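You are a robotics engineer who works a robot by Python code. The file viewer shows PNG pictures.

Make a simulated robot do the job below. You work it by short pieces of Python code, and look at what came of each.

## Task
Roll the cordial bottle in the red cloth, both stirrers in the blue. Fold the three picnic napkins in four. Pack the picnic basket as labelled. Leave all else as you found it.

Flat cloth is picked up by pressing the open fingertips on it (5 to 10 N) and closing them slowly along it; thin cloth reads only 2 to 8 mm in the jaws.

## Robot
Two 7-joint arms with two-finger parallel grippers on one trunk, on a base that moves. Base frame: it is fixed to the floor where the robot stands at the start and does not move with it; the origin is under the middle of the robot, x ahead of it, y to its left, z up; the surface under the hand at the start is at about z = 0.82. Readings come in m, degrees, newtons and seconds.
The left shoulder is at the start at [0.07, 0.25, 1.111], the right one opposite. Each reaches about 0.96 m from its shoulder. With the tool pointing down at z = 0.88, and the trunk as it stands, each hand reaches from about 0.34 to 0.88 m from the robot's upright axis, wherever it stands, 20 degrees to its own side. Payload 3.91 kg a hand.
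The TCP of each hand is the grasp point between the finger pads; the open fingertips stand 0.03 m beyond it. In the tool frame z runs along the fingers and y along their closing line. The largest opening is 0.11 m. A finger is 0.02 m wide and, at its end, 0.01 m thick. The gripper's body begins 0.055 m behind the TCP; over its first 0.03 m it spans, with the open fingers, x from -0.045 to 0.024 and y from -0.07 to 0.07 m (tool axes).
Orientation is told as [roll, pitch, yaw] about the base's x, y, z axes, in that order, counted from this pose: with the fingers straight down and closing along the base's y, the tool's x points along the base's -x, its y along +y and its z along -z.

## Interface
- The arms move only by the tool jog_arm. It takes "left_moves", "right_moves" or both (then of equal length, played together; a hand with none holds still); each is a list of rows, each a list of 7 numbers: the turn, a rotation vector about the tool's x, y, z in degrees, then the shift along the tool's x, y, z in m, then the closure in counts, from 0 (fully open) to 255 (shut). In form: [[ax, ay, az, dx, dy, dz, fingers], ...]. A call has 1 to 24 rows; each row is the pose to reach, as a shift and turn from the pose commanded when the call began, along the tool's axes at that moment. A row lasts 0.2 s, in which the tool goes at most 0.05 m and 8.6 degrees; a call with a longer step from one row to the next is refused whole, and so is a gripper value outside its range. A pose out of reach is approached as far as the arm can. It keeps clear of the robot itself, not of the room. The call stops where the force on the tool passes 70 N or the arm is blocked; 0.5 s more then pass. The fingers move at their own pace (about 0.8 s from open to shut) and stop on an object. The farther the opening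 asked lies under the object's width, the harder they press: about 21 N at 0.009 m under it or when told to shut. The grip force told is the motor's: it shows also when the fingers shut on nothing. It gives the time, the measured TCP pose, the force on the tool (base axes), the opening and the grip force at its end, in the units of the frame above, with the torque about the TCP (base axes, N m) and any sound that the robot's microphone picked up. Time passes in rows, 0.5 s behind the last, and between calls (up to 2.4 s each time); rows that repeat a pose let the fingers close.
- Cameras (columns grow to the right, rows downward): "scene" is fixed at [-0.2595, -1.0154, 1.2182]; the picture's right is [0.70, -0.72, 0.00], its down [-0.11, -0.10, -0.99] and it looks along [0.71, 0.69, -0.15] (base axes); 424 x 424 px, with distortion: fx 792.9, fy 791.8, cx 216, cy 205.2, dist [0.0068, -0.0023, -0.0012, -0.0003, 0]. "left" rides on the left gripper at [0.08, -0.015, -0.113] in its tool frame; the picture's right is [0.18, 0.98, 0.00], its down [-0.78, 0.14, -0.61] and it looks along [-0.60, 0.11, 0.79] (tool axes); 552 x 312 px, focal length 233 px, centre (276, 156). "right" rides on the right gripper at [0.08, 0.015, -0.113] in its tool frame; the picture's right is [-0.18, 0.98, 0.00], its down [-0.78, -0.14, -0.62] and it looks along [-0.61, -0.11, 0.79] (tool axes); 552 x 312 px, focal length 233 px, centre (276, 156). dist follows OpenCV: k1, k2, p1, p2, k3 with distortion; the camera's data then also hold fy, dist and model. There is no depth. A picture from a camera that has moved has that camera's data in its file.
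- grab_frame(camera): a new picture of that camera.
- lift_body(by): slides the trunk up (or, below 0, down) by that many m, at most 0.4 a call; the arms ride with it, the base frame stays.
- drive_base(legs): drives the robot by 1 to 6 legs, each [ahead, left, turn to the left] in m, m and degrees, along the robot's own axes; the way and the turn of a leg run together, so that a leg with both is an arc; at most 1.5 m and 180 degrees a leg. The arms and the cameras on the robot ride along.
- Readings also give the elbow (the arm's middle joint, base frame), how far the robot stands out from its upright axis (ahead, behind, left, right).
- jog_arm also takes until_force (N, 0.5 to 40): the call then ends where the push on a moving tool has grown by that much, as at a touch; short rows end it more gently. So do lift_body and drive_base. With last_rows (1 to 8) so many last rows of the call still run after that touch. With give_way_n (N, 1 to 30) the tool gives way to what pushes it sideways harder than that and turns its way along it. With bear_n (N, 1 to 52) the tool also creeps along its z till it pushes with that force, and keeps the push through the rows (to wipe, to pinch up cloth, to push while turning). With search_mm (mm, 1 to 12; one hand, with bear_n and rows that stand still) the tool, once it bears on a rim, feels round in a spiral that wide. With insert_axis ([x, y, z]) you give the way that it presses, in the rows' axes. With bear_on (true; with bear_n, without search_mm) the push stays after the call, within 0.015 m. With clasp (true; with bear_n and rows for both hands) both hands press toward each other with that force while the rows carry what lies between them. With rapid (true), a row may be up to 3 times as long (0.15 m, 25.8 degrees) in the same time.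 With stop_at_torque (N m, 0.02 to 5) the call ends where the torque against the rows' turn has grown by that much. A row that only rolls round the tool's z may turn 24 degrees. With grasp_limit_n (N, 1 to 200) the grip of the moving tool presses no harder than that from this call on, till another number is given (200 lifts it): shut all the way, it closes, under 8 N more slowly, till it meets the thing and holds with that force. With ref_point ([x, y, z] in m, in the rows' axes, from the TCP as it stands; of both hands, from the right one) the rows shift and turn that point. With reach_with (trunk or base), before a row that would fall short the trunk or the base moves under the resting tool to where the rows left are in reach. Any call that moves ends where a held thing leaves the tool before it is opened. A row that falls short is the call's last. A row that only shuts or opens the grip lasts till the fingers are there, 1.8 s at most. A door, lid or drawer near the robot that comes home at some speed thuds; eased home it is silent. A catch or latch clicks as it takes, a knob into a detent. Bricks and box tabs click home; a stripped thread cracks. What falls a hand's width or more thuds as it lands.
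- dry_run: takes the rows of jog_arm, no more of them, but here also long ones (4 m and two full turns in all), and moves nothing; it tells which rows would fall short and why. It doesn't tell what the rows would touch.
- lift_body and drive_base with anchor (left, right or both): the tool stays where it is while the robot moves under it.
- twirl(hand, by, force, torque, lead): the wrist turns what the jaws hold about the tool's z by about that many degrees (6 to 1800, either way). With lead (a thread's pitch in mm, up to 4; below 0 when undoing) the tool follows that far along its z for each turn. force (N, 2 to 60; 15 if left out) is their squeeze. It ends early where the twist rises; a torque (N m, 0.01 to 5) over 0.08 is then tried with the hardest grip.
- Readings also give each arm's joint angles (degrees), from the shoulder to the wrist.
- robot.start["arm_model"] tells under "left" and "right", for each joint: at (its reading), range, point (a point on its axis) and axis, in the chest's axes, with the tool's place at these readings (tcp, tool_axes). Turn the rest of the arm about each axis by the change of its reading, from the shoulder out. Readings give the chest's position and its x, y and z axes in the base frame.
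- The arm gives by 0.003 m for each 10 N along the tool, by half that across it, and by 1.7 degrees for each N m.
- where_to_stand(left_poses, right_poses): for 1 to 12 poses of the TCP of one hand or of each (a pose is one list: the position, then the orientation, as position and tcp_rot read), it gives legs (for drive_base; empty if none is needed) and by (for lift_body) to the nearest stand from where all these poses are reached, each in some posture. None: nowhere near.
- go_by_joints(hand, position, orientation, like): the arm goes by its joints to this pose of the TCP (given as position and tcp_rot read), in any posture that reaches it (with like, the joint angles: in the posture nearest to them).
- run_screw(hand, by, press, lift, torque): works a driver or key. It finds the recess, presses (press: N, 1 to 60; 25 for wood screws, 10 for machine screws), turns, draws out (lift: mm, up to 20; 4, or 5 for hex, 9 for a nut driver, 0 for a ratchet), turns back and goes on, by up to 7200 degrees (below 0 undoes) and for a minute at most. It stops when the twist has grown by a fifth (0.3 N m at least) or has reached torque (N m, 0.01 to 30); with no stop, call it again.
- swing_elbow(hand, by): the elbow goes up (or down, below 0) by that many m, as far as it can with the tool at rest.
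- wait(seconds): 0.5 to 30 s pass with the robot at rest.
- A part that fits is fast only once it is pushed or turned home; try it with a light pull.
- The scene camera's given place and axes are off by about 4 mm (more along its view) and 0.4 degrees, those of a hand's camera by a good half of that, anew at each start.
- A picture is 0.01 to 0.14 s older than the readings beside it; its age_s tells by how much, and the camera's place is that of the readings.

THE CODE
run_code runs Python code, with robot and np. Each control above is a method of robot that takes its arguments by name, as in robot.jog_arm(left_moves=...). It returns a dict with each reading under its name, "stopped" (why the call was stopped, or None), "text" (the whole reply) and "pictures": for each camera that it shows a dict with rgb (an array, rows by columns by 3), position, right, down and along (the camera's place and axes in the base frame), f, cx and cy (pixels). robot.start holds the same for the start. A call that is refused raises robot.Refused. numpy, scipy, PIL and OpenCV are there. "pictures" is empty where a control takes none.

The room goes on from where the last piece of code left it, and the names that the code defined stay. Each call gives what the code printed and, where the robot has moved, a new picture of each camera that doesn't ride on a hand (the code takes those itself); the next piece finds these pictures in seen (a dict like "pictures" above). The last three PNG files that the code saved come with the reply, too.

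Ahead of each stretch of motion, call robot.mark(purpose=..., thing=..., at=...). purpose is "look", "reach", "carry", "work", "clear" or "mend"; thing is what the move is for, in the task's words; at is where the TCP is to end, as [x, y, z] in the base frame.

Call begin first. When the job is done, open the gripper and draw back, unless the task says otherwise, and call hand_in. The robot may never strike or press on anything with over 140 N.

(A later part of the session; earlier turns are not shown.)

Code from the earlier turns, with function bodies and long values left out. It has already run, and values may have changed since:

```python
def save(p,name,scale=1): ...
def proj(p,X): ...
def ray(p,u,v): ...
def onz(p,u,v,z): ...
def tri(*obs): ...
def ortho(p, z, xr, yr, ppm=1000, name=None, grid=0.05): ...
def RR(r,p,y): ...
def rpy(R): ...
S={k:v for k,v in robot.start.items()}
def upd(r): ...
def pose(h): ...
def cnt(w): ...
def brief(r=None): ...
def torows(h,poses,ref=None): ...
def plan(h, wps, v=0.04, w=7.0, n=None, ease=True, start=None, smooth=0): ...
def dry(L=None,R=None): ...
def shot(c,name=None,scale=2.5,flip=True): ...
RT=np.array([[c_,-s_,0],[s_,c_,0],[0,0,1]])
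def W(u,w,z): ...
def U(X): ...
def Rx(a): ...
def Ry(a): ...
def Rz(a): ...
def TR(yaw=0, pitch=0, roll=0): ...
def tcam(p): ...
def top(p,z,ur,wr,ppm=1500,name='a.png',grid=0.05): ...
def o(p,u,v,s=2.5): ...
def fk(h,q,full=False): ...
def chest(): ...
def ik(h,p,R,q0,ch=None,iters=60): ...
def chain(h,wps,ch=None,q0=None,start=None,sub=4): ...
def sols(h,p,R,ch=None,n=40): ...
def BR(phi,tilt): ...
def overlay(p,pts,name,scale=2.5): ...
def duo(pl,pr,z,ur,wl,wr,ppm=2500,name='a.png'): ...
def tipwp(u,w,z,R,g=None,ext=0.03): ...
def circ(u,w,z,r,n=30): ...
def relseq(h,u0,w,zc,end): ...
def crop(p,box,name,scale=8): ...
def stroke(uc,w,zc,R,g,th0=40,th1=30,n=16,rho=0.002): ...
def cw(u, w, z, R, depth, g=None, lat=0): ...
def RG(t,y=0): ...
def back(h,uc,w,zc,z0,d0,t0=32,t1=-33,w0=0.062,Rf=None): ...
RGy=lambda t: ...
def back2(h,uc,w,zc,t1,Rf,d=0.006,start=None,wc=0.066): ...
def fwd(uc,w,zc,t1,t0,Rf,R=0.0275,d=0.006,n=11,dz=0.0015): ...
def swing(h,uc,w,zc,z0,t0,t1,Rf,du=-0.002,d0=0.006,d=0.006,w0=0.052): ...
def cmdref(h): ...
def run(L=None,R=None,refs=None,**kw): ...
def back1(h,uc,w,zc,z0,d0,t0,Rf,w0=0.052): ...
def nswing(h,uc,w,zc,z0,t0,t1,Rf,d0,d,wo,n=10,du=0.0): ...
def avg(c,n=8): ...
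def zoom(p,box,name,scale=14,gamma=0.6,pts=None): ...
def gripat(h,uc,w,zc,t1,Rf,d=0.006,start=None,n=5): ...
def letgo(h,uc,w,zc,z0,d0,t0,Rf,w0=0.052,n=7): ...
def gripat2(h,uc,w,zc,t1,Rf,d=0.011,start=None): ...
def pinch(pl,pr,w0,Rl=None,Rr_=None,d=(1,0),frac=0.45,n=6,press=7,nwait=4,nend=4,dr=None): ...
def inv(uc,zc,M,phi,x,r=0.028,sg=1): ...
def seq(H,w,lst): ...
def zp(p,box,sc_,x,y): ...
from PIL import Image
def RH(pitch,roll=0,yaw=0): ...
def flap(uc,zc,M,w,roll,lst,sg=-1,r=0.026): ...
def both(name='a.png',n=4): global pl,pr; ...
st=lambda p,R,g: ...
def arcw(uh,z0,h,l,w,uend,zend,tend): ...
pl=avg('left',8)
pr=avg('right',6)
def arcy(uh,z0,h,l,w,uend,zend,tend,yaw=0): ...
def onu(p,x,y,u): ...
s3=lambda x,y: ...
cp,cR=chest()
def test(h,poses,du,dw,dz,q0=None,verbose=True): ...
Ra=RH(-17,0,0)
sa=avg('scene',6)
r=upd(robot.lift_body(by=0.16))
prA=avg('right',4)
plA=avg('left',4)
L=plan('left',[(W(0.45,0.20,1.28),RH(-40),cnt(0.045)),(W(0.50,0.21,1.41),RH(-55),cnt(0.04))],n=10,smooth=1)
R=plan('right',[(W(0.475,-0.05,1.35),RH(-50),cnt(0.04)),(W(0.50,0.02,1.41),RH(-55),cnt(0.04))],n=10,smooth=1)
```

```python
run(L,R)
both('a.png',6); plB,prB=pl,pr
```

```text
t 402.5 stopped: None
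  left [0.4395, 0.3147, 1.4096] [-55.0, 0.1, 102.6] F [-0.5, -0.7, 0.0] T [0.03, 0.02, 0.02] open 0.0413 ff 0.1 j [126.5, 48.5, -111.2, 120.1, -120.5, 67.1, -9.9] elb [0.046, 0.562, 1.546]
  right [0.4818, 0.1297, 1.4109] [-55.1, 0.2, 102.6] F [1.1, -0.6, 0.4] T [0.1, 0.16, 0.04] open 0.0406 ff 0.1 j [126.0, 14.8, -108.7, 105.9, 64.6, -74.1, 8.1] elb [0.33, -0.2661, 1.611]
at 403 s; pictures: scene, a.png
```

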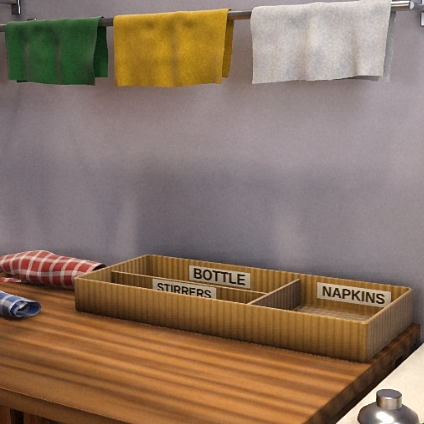

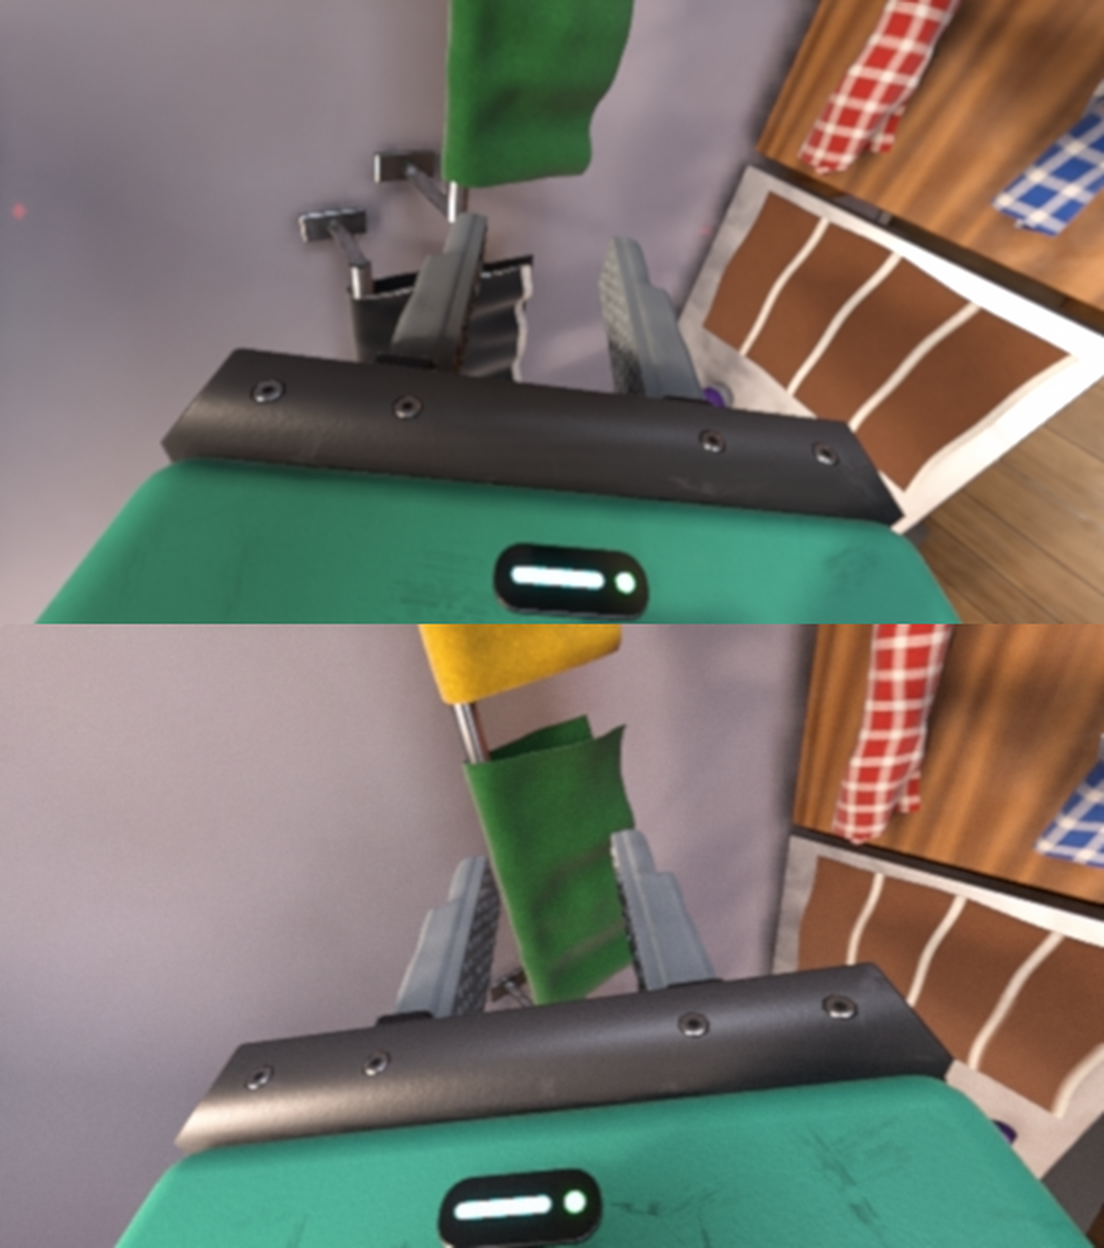

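```python
scB=avg('scene',12)
zoom(prB,(200,0,330,100),'a.png',9,0.7)
zoom(plB,(140,40,310,160),'b.png',7,0.7)
zoom(scB,(0,0,130,100),'c.png',9,0.7)
```

```text
at 403 s; pictures: a.png, b.png, c.png
```

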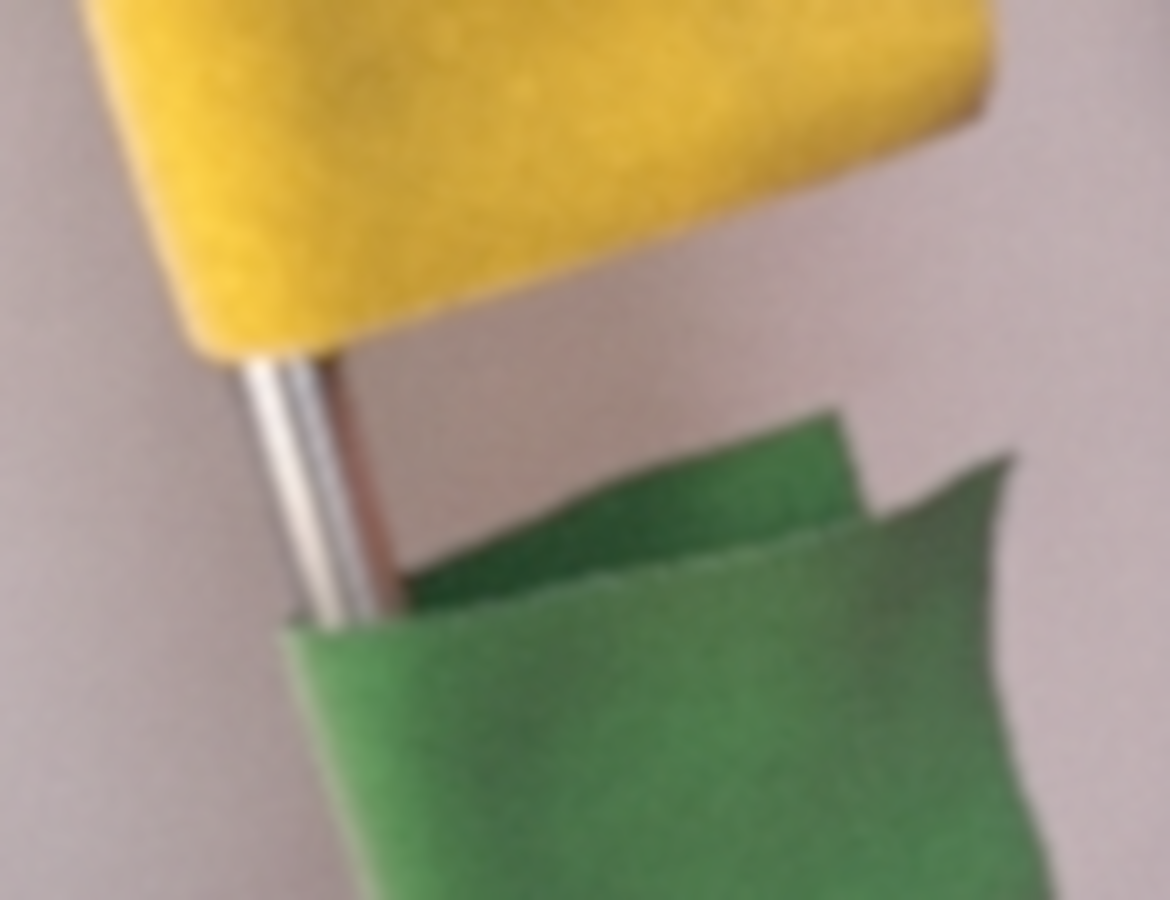

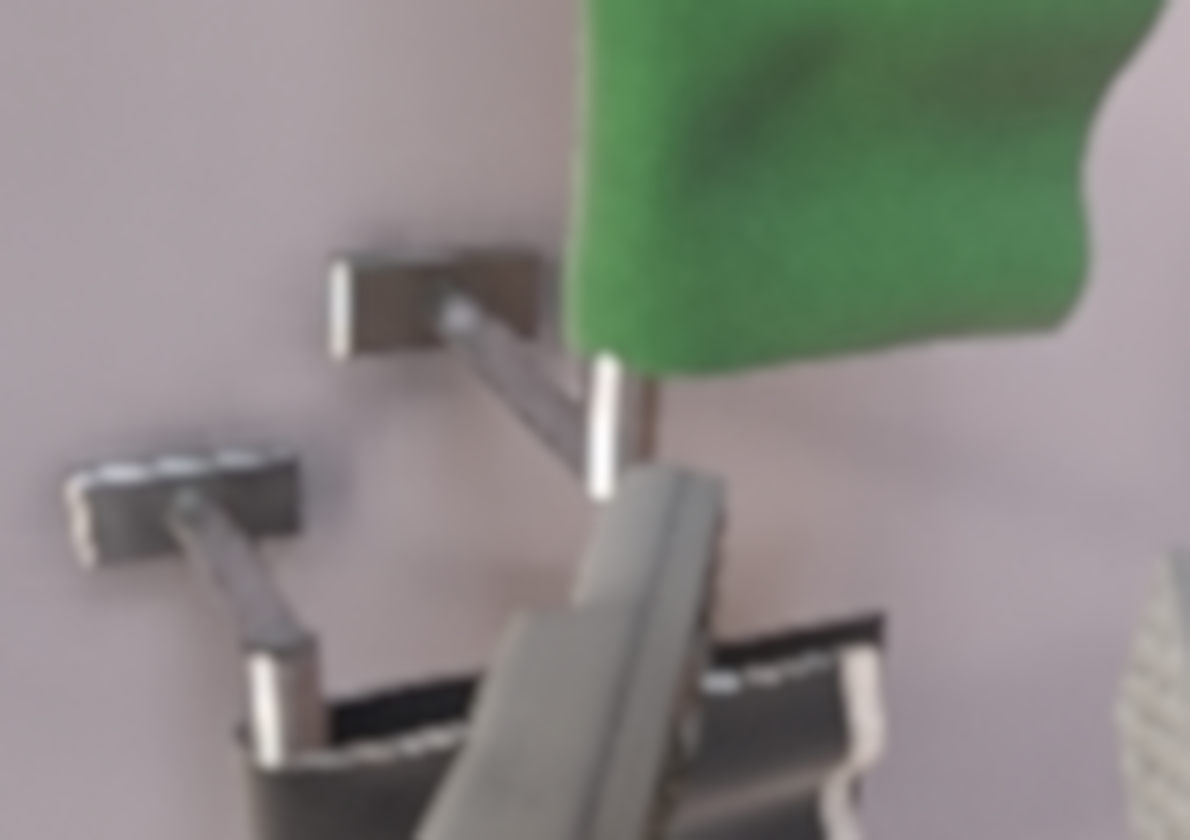

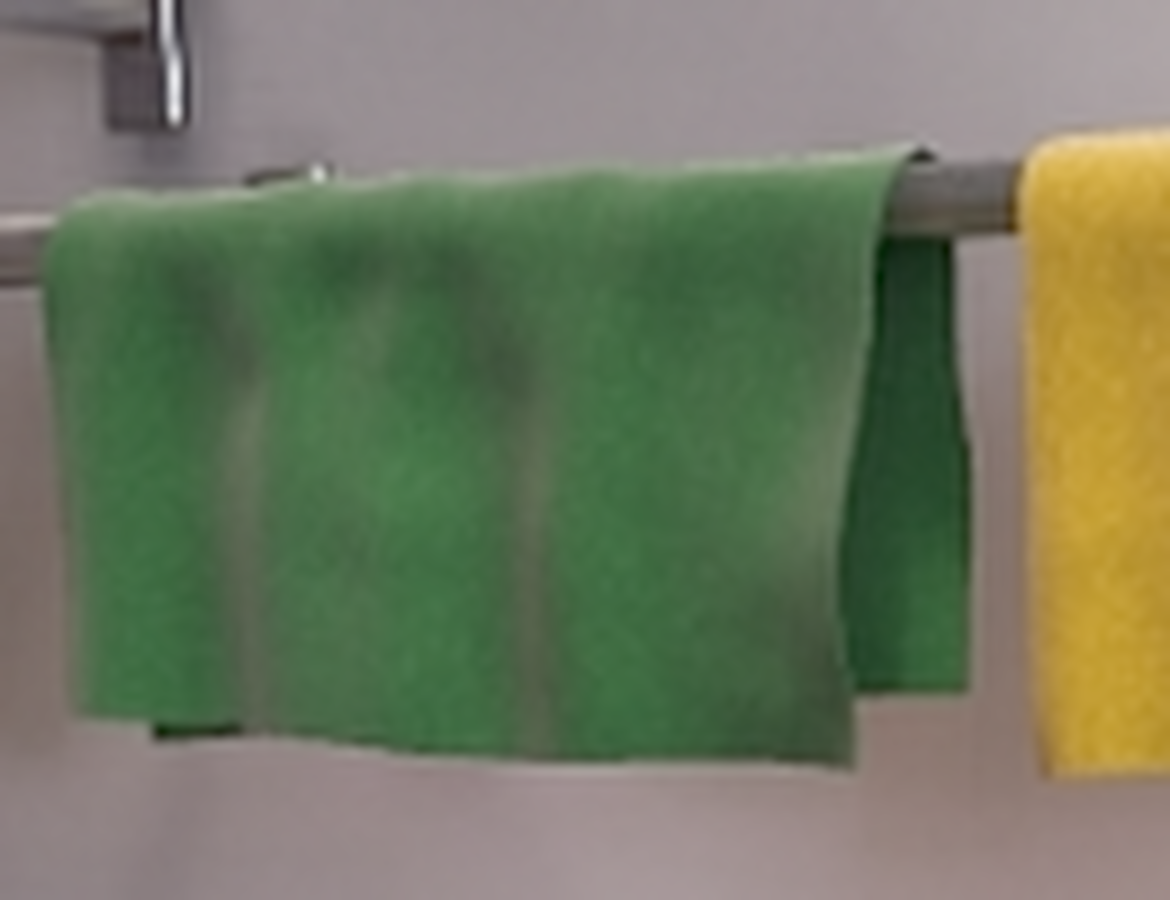

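```python
bR=(200,0,330,100); bL=(140,40,310,160); bS=(0,0,130,100)
def T(name,*obs):
    X,res=tri(*obs); print(name,U(X).round(4),np.round(res,4)); return U(X)
T('green front-right-bottom',zp(prB,bR,9,1018,450),zp(scB,bS,9,855,772))
T('green back-right-bottom',zp(prB,bR,9,838,408),zp(scB,bS,9,968,692))
T('green top right',zp(prB,bR,9,285,625),zp(scB,bS,9,915,148))
T('yellow front-left-bottom',zp(prB,bR,9,980,115),zp(scB,bS,9,1045,777))
T('green front-left-bottom',zp(plB,bL,7,1058,330),zp(scB,bS,9,78,715))
T('green top left',zp(plB,bL,7,570,345),zp(scB,bS,9,80,200))
# rail axis as a line along w
from scipy.optimize import least_squares
obs=[zp(prB,bR,9,285,375),zp(prB,bR,9,350,590),zp(plB,bL,7,621,380),zp(plB,bL,7,618,450),zp(scB,bS,9,20,250),zp(scB,bS,9,985,197)]
def linefit(obs,x0=(0.7,1.33)):
    def f(x):
        out=[]
        for p,a,b in obs:
            o_,d_=ray(p,a,b); oo=U(o_); dd=RT.T@d_; n=np.array([dd[2],-dd[0]]); n/=np.linalg.norm(n)
            out.append(n@(np.array(x)-oo[[0,2]]))
        return out
    s=least_squares(f,x0); print(s.x.round(4),s.fun.round(4)); return s.x
ur,zr=linefit(obs)
for ob in obs: print(onu(*ob,ur).round(4))
# radius
for a,b in[(zp(prB,bR,9,230,385),zp(prB,bR,9,345,365)),(zp(scB,bS,9,985,160),zp(scB,bS,9,985,234)),(zp(plB,bL,7,585,400),zp(plB,bL,7,660,400))]:
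    X=W(*onu(a[0],(a[1]+b[1])/2,(a[2]+b[2])/2,ur)); D=(X-a[0]['position'])@a[0]['along']; print('diam',np.hypot(a[1]-b[1],a[2]-b[2])*D/a[0]['f'])
T('plate own',zp(plB,bL,7,350,255),zp(scB,bS,9,322,168))
T('plate nb bottom',zp(plB,bL,7,300,460),zp(scB,bS,9,172,130))
```

```text
green front-right-bottom [0.6814 0.038  1.2177] [0.0015 0.0015]
green back-right-bottom [0.7071 0.0288 1.2343] [0.0014 0.0014]
green top right [0.6934 0.0274 1.3456] [0.0029 0.0029]
yellow front-left-bottom [ 0.6841 -0.0102  1.2171] [0.002 0.002]
green front-left-bottom [0.6892 0.2682 1.2305] [0.0024 0.0024]
green top left [0.6991 0.2686 1.3463] [0.0052 0.0052]
[0.7054 1.334 ] [-0.0013 -0.0022  0.0016  0.0014 -0.      0.0005]
[ 0.7054 -0.0034  1.3326]
[0.7054 0.0272 1.3316]
[0.7054 0.2758 1.3358]
[0.7054 0.2919 1.3356]
[0.7054 0.3007 1.334 ]
[0.7054 0.0218 1.3345]
diam 0.0167048539875483
diam 0.015263081298935027
diam 0.015835134187329677
plate own [0.7886 0.2832 1.3601] [0.0042 0.0042]
plate nb bottom [0.7971 0.3389 1.372 ] [0.0047 0.0047]
at 403 s; pictures: none, as the robot has not moved
```

```python
RL_,RR_=RH(-25),RH(-42)
CL=(0.705,0.238,1.335); CR=(0.702,0.060,1.331)
robot.mark(purpose="reach",thing="green picnic napkin",at=list(map(float,cw(*CL,RL_,0.005)[0])))
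L=plan('left',[cw(*CL,RH(-32),-0.075,cnt(0.04)),cw(*CL,RL_,-0.028,cnt(0.04))],v=0.035,n=8,smooth=1)
R=plan('right',[cw(*CR,RH(-45),-0.075,cnt(0.04)),cw(*CR,RR_,-0.028,cnt(0.04))],v=0.035,n=8,smooth=1)
d=dry(L,R)
dry([cw(*CL,RL_,0.006,100)],[cw(*CR,RR_,0.006,100)])
for h,Q in(('left',L+[cw(*CL,RL_,0.006,100)]),('right',R+[cw(*CR,RR_,0.006,100)])): test(h,[(a,b) for a,b,c in Q[-3:]],0,0,0) if False else None
cp,cR=chest()
test('left',[(a,b) for a,b,c in L[-2:]+[cw(*CL,RL_,0.006,100)]],0,0,0); test('right',[(a,b) for a,b,c in R[-2:]+[cw(*CR,RR_,0.006,100)]],0,0,0)
```

```text
every row is in reach
every row is in reach
   left [0.672 0.238 1.397] err 0.000 0.0 [110.  29. -99.  65. -90.  77. -54.] [0.28 0.43 1.51]
   left [0.68  0.238 1.388] err 0.000 0.0 [108.  28. -96.  62. -91.  79. -56.] [0.29 0.43 1.49]
   left [0.695 0.238 1.357] err 0.000 0.0 [104.  27. -95.  60. -94.  77. -57.] [0.3  0.42 1.47]
   right [0.655 0.06  1.381] err 0.000 0.0 [107.   4. -96.  65.  69. -73. -24.] [ 0.33 -0.25  1.5 ]
   right [0.663 0.06  1.374] err 0.000 0.0 [103.   3. -92.  63.  65. -75. -27.] [ 0.33 -0.25  1.48]
   right [0.686 0.06  1.349] err 0.000 0.0 [ 99.   2. -89.  58.  62. -73. -30.] [ 0.34 -0.24  1.45]
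at 403 s; pictures: scene
```

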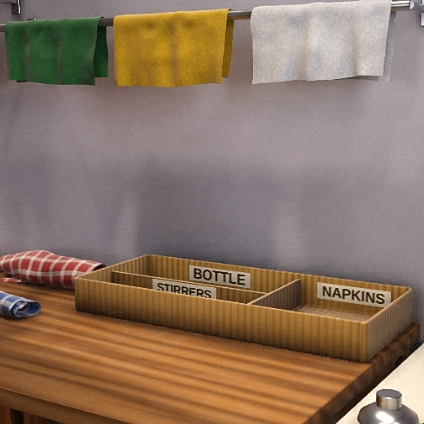

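```python
run(L,R)
both('a.png',6); plC,prC=pl,pr
scC=avg('scene',8); zoom(scC,(0,0,130,100),'c.png',9,0.7)
def railpts(u,z,w0,w1,R,r=0.008): 
    return [W(u,w,z)+s*r*R[:,1] for w in np.linspace(w0,w1,25) for s in(-1,1)]
overlay(plC,railpts(0.705,1.335,0.17,0.30,RL_),'_l.png',2); overlay(prC,railpts(0.702,1.331,-0.02,0.12,RR_),'_r.png',2)
im=Image.new('RGB',(1104,1248)); im.paste(Image.open('_l.png'),(0,0)); im.paste(Image.open('_r.png'),(0,624)); im.save('a.png')
import os; os.remove('_l.png'); os.remove('_r.png')
```

```text
t 404.7 stopped: None
  left [0.6114, 0.3823, 1.389] [-25.2, 0.1, 103.0] F [-0.3, -0.3, 0.0] T [0.03, 0.0, 0.01] open 0.0413 ff 0.0 j [114.2, 28.0, -107.6, 63.7, -82.8, 73.2, -55.1] elb [0.174, 0.4719, 1.529]
  right [0.633, 0.2044, 1.3745] [-42.2, 0.1, 102.9] F [1.1, -0.7, 0.5] T [0.1, 0.18, 0.04] open 0.0406 ff 0.0 j [112.1, 2.3, -106.6, 64.0, 78.1, -66.2, -22.8] elb [0.362, -0.17, 1.532]
at 405 s; pictures: scene, c.png, a.png
```

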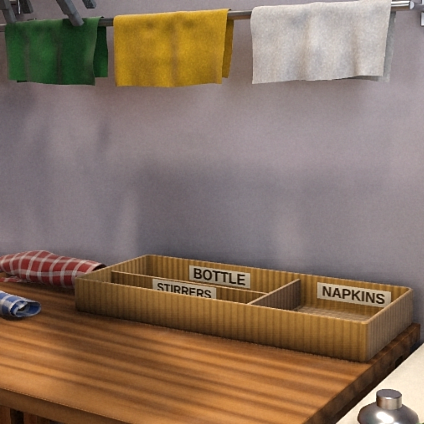

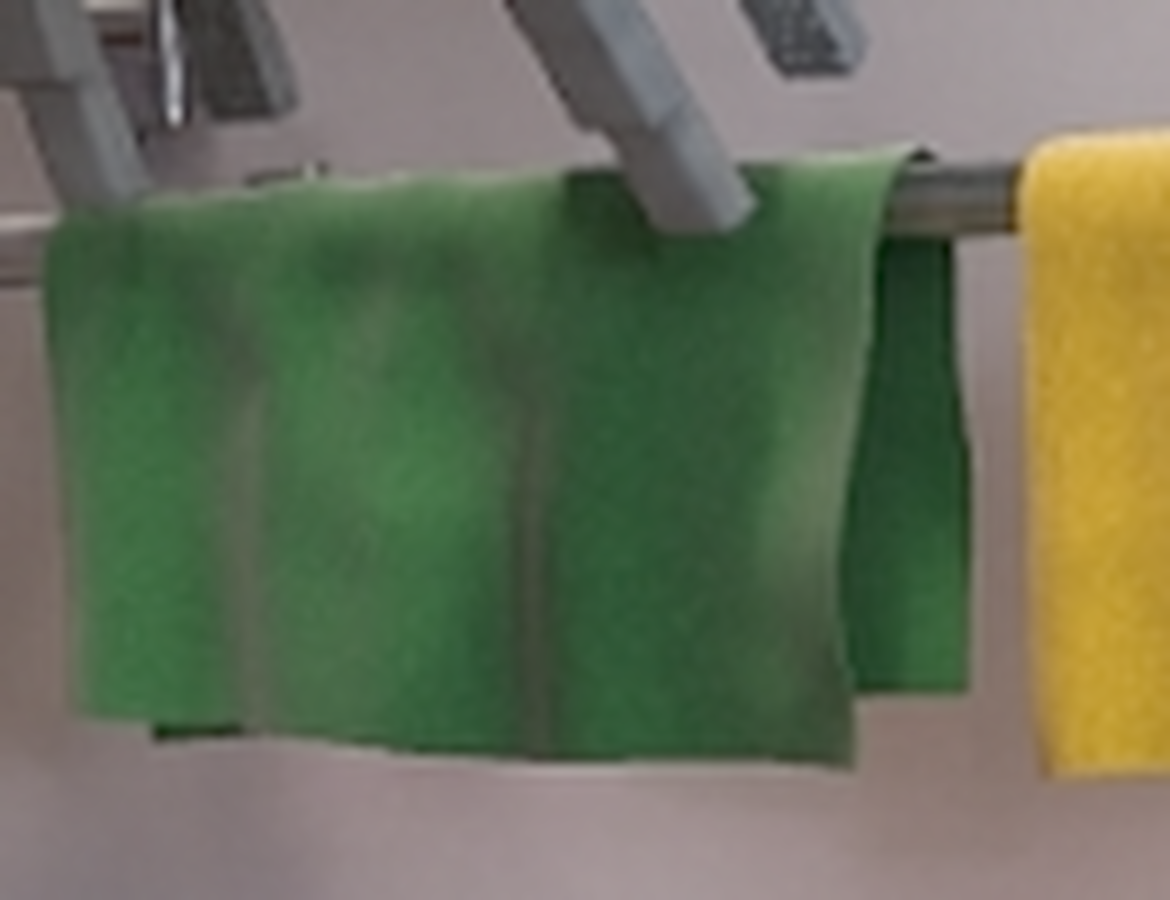

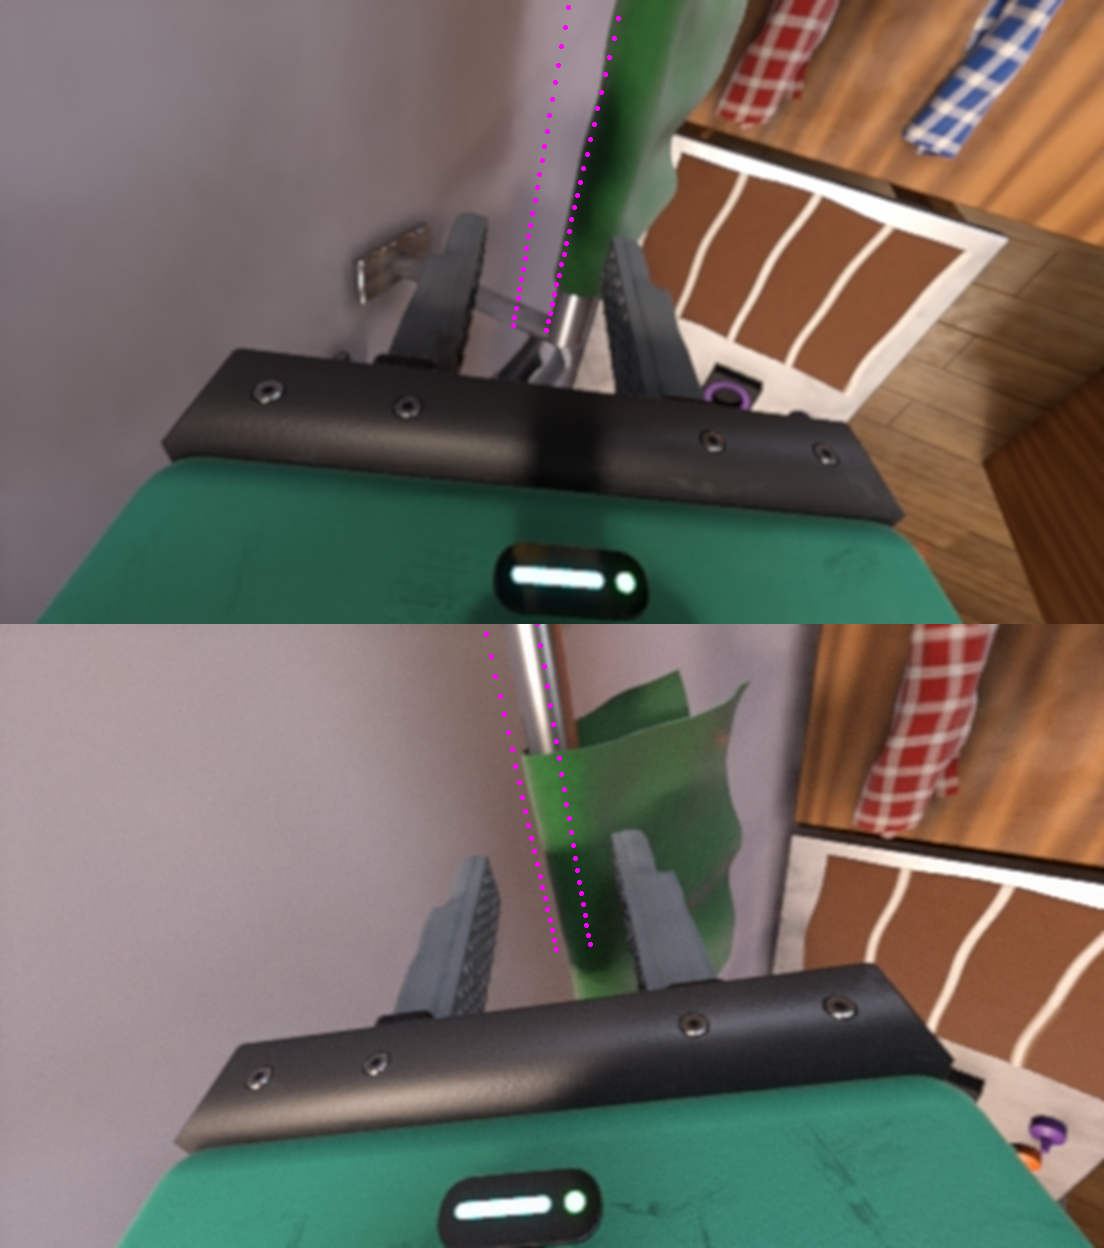

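```python
bl=(230,90,330,200); br=(220,0,330,130)
zoom(plC,bl,'a.png',9,0.7); zoom(prC,br,'b.png',8,0.7)
# where do the fingertips project, as a check of each camera's mount
for h,p in(('left',plC),('right',prC)):
    P,Rm=pose(h); g=S[h+'_opening']/2
    pts=[P+0.03*Rm[:,2]+s*g*Rm[:,1]+t*0.01*Rm[:,0] for s in(-1,1) for t in(-1,1)]
    print(h,proj(p,np.array(pts)).round(1).tolist())
    zoom(p,bl if h=='left' else br,'a.png' if h=='left' else 'b.png',9 if h=='left' else 8,0.7,pts=pts)
```

```text
left [[244.6, 131.9], [247.5, 106.7], [300.6, 140.3], [307.6, 116.5]]
right [[250.5, 138.3], [243.3, 114.1], [305.8, 129.8], [302.8, 104.2]]
at 405 s; pictures: a.png, b.png
```

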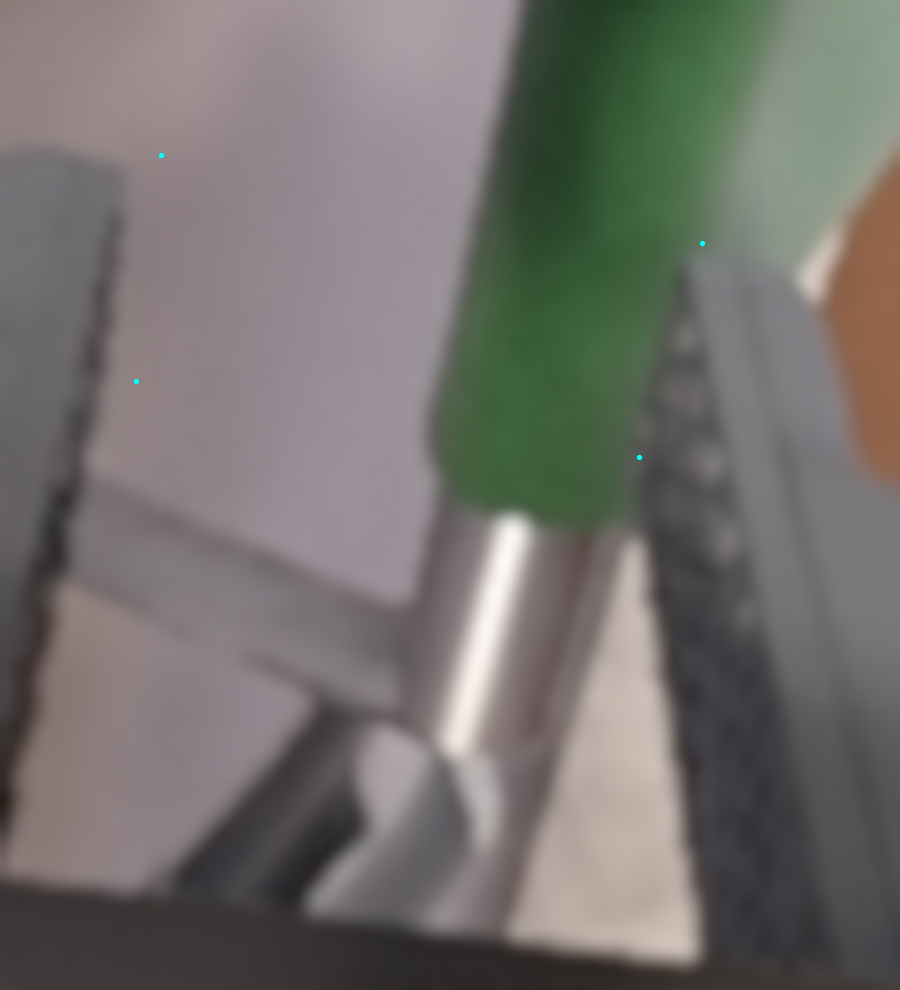

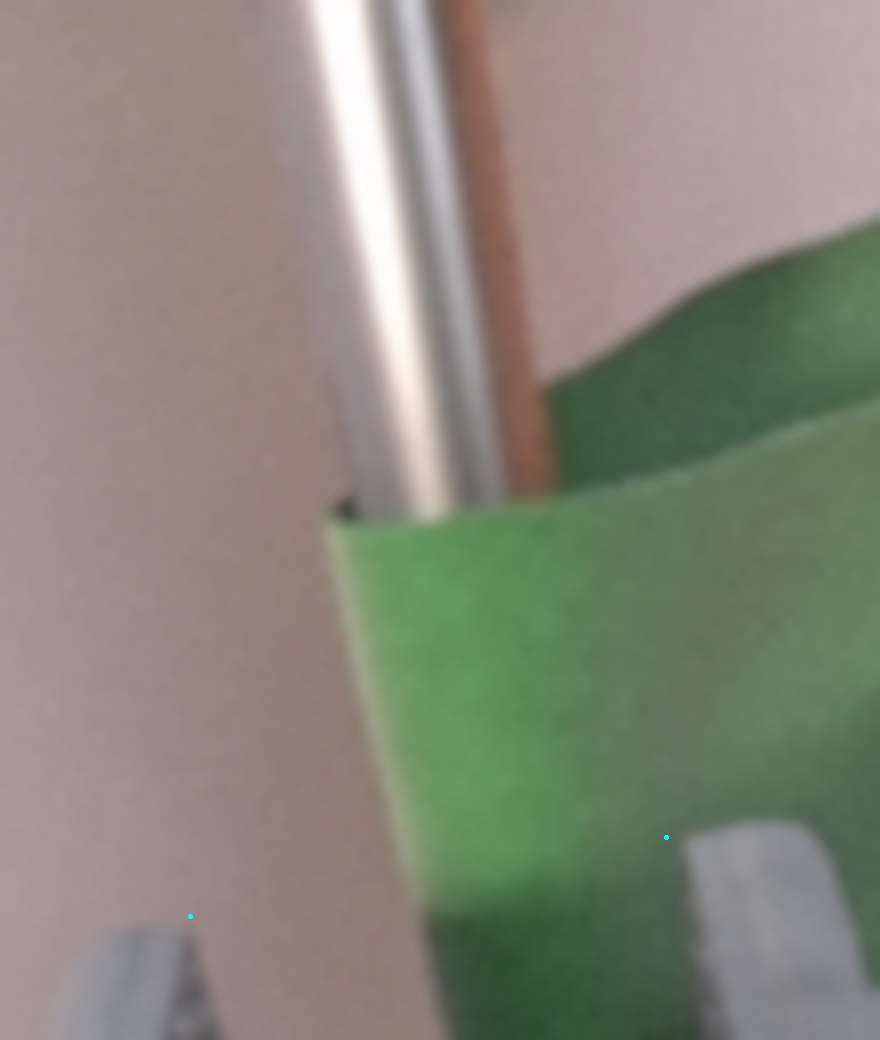

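```python
def cor(ob,dx): return (ob[0],ob[1]+dx,ob[2])
oL=[cor(zp(plB,bL,7,621,380),3),cor(zp(plB,bL,7,618,450),3),cor(zp(plC,bl,9,528,550),3),cor(zp(plC,bl,9,481,720),3)]
oR=[cor(zp(prB,bR,9,285,375),-1.2),cor(zp(prB,bR,9,350,590),-1.2),cor(zp(prC,br,8,376,50),-1.2),cor(zp(prC,br,8,452,470),-1.2)]
xl=linefit(oL); xr=linefit(oR)
xl2=linefit(oL+[zp(scB,bS,9,20,250)]); xr2=linefit(oR+[zp(scB,bS,9,985,197)])
for a,b,x in[(zp(plC,bl,9,432,550),zp(plC,bl,9,625,550),xl),(zp(prC,br,8,348,480),zp(prC,br,8,556,460),xr)]:
    X=W(*onu(a[0],(a[1]+b[1])/2,(a[2]+b[2])/2,x[0])); D=(X-a[0]['position'])@a[0]['along']; print('diam',np.hypot(a[1]-b[1],a[2]-b[2])*D/a[0]['f'])
print(onz(*cor(zp(plC,bl,9,535,520),3),xl[1]+0.009)@RT, onz(*cor(zp(prC,br,8,450,520),-1.2),xr[1]+0.007)@RT)
# scene check by fingertips
for h in('left','right'):
    P,Rm=pose(h); g=S[h+'_opening']/2
    print(h,((proj(scC,np.array([P+0.03*Rm[:,2]+s*(g+0.005)*Rm[:,1] for s in(-1,1)]))+.5)*9).round(0))
```

```text
[0.6814 1.3435] [ 0.0002 -0.0002  0.     -0.    ]
[0.6807 1.3442] [ 0.0004 -0.0004  0.0001 -0.0001]
[0.6849 1.3376] [ 0.0038  0.0035 -0.002  -0.0021 -0.0056]
[0.6915 1.3362] [ 0.0036  0.0028 -0.0018 -0.0021 -0.0031]
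diam 0.016645456381775243
diam 0.015853770840155698
[0.6795 0.2576 1.3525] [0.6745 0.0205 1.3512]
left [[246.  61.]
 [ 96. 146.]]
right [[822.  29.]
 [707. 184.]]
at 405 s; pictures: none, as the robot has not moved
```

```python
CL=(0.6814,0.229,1.3435); CR=(0.682,0.052,1.3428)
robot.mark(purpose="reach",thing="green picnic napkin",at=list(map(float,cw(*CL,RL_,0.005)[0])))
L=plan('left',[cw(0.689,0.233,1.347,RL_,-0.013,cnt(0.04)),cw(*CL,RL_,-0.008,cnt(0.038)),cw(*CL,RL_,0.005,cnt(0.030))],n=6,smooth=0)
R=plan('right',[cw(*CR,RR_,-0.005,cnt(0.038)),cw(*CR,RR_,0.005,cnt(0.030))],n=6,smooth=0)
run(L,R)
F0={h:np.array(S[h+'_contact_force']) for h in('left','right')}
run([(L[-1][0],RL_,255)],[(R[-1][0],RR_,255)],grasp_limit_n=5,refs={'left':L[-1][:2],'right':R[-1][:2]})
for h in('left','right'): print(h,'dF tool',(pose(h)[1].T@(np.array(S[h+'_contact_force'])-F0[h])).round(2),U(pose(h)[0]))
both('a.png',4)
scD=avg('scene',8); zoom(scD,(0,0,130,100),'c.png',9,0.7)
```

```text
t 406.4 stopped: None
  left [0.6041, 0.3711, 1.3657] [-25.1, 0.1, 102.5] F [0.0, -0.1, 0.3] T [0.0, 0.03, 0.01] open 0.0314 ff 0.0 j [113.2, 29.2, -108.1, 68.1, -84.3, 71.4, -52.1] elb [0.1709, 0.4788, 1.5219]
  right [0.6386, 0.1966, 1.3612] [-41.8, 0.0, 102.4] F [1.0, -0.7, 0.5] T [0.1, 0.18, 0.04] open 0.0297 ff 0.1 j [111.6, 3.1, -107.9, 64.7, 78.1, -65.0, -22.0] elb [0.3651, -0.175, 1.529]
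t 407.8 stopped: None
  left [0.6052, 0.3709, 1.3664] [-25.2, 0.0, 102.6] F [2.6, 0.2, 1.8] T [0.08, -0.1, 0.07] open 0.0191 ff 4.8 j [113.3, 29.1, -108.1, 68.0, -84.4, 71.4, -52.0] elb [0.1711, 0.479, 1.5229]
  right [0.6384, 0.1967, 1.3608] [-41.9, -0.1, 102.6] F [-0.3, -1.7, 0.3] T [0.05, 0.23, 0.1] open 0.0182 ff 5.9 j [111.7, 3.2, -107.9, 65.0, 77.9, -64.9, -21.8] elb [0.365, -0.1761, 1.529]
left dF tool [ 0.27 -2.99 -0.25] [0.6719 0.2288 1.3664]
right dF tool [ 0.69  1.24 -0.84] [0.666  0.0515 1.3608]
at 408 s; pictures: scene, a.png, c.png
```

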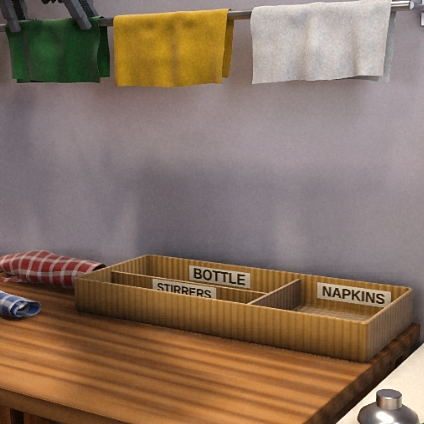

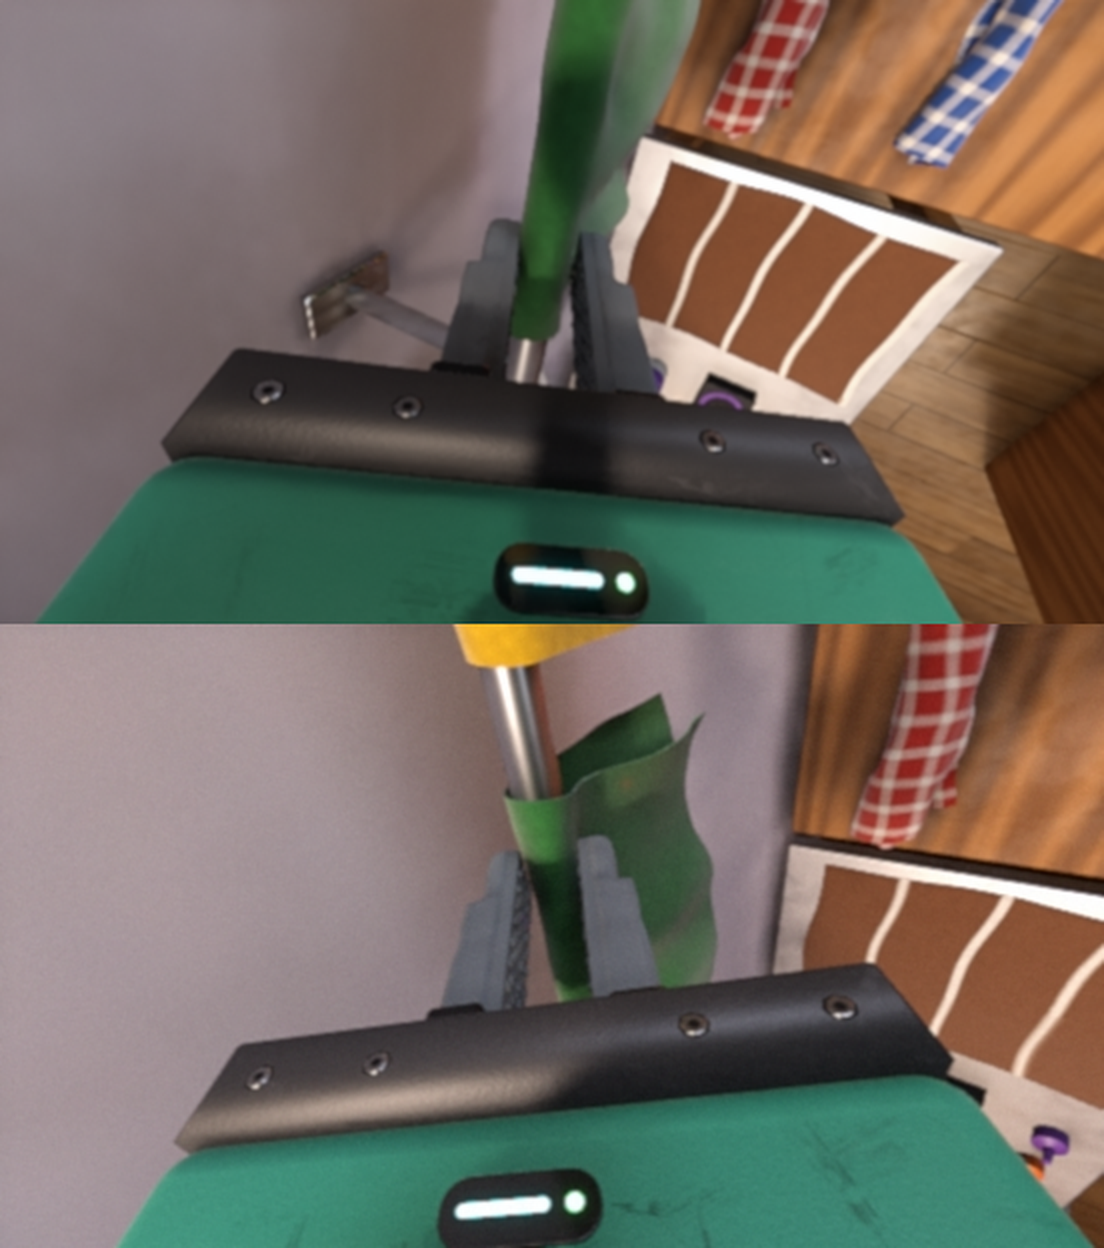

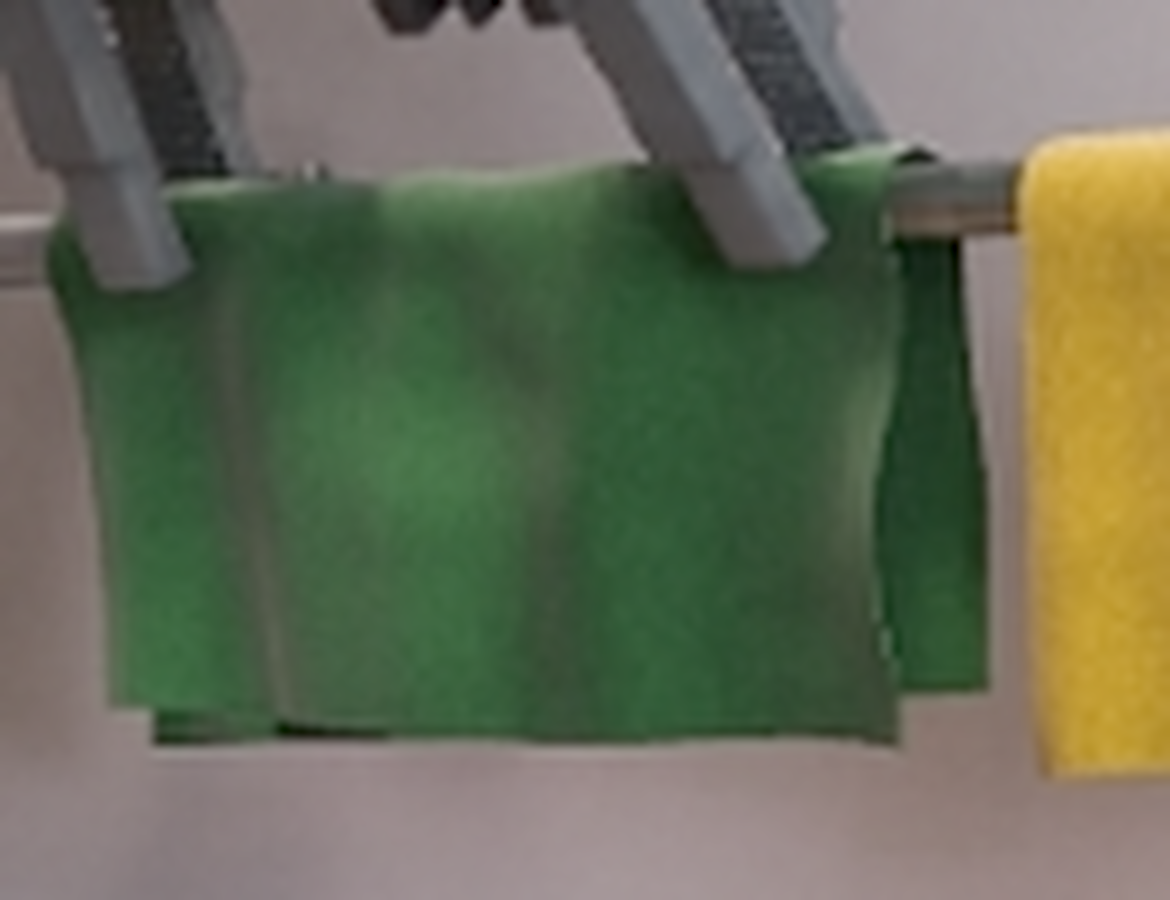

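```python
CL=(0.6814+0.0011,0.229,1.3435+0.0005); CR=(0.6817,0.052,1.3425)
robot.mark(purpose="work",thing="green picnic napkin",at=list(map(float,cw(*CL,RL_,-0.02)[0])))
ds=[0.004,0.002,0.0,-0.0015,-0.003,-0.0045,-0.006,-0.007,-0.008,-0.009,-0.010,-0.011,-0.012,-0.014,-0.017,-0.02]
L=[cw(*CL,RL_,d_,255) for d_ in ds]; R=[cw(*CR,RR_,d_,255) for d_ in ds]
r=run(L,R,refs={'left':cw(0.6814,0.229,1.3435,RL_,0.005)[:2],'right':cw(0.682,0.052,1.3428,RR_,0.005)[:2]})
print(r['text'][:600])
both('a.png',4)
scD=avg('scene',8); zoom(scD,(0,0,130,100),'c.png',9,0.7)
```

```text
t 411.7 stopped: None
  left [0.5951, 0.3686, 1.3893] [-25.0, -0.1, 102.6] F [-0.2, -0.3, -0.1] T [0.03, -0.01, 0.0] open 0.0102 ff 7.5 j [115.1, 29.5, -107.3, 68.8, -83.6, 73.7, -51.9] elb [0.1648, 0.4799, 1.5331]
  right [0.6216, 0.1932, 1.38] [-41.9, 0.1, 102.6] F [0.9, -0.6, 0.1] T [0.1, 0.14, 0.03] open 0.0023 ff 3.3 j [113.5, 4.3, -106.7, 68.1, 78.3, -67.1, -20.9] elb [0.3612, -0.1839, 1.5411]
clock: 411.7
left_position: [0.5951, 0.3686, 1.3893]
left_tcp_rot: [-25.0, -0.1, 102.6]
left_contact_force: [-0.2, -0.3, -0.1]
left_torque: [0.03, -0.01, 0.0]
left_opening: 0.0102
left_finger_force: 7.5
left_joint angles: [115.1, 29.5, -107.3, 68.8, -83.6, 73.7, -51.9]
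left_elbow: [0.1648, 0.4799, 1.5331]
right_position: [0.6216, 0.1932, 1.38]
right_tcp_rot: [-41.9, 0.1, 102.6]
right_contact_force: [0.9, -0.6, 0.1]
right_torque: [0.1, 0.14, 0.03]
right_opening: 0.0023
right_finger_force: 3.3
right_joint angles: [113.5, 4.3, -106.7, 68.1, 78.3, -67.1, -20.9]
right_elbow: [0.3612, -0.1839, 1.541
at 413 s; pictures: scene, a.png, c.png
```

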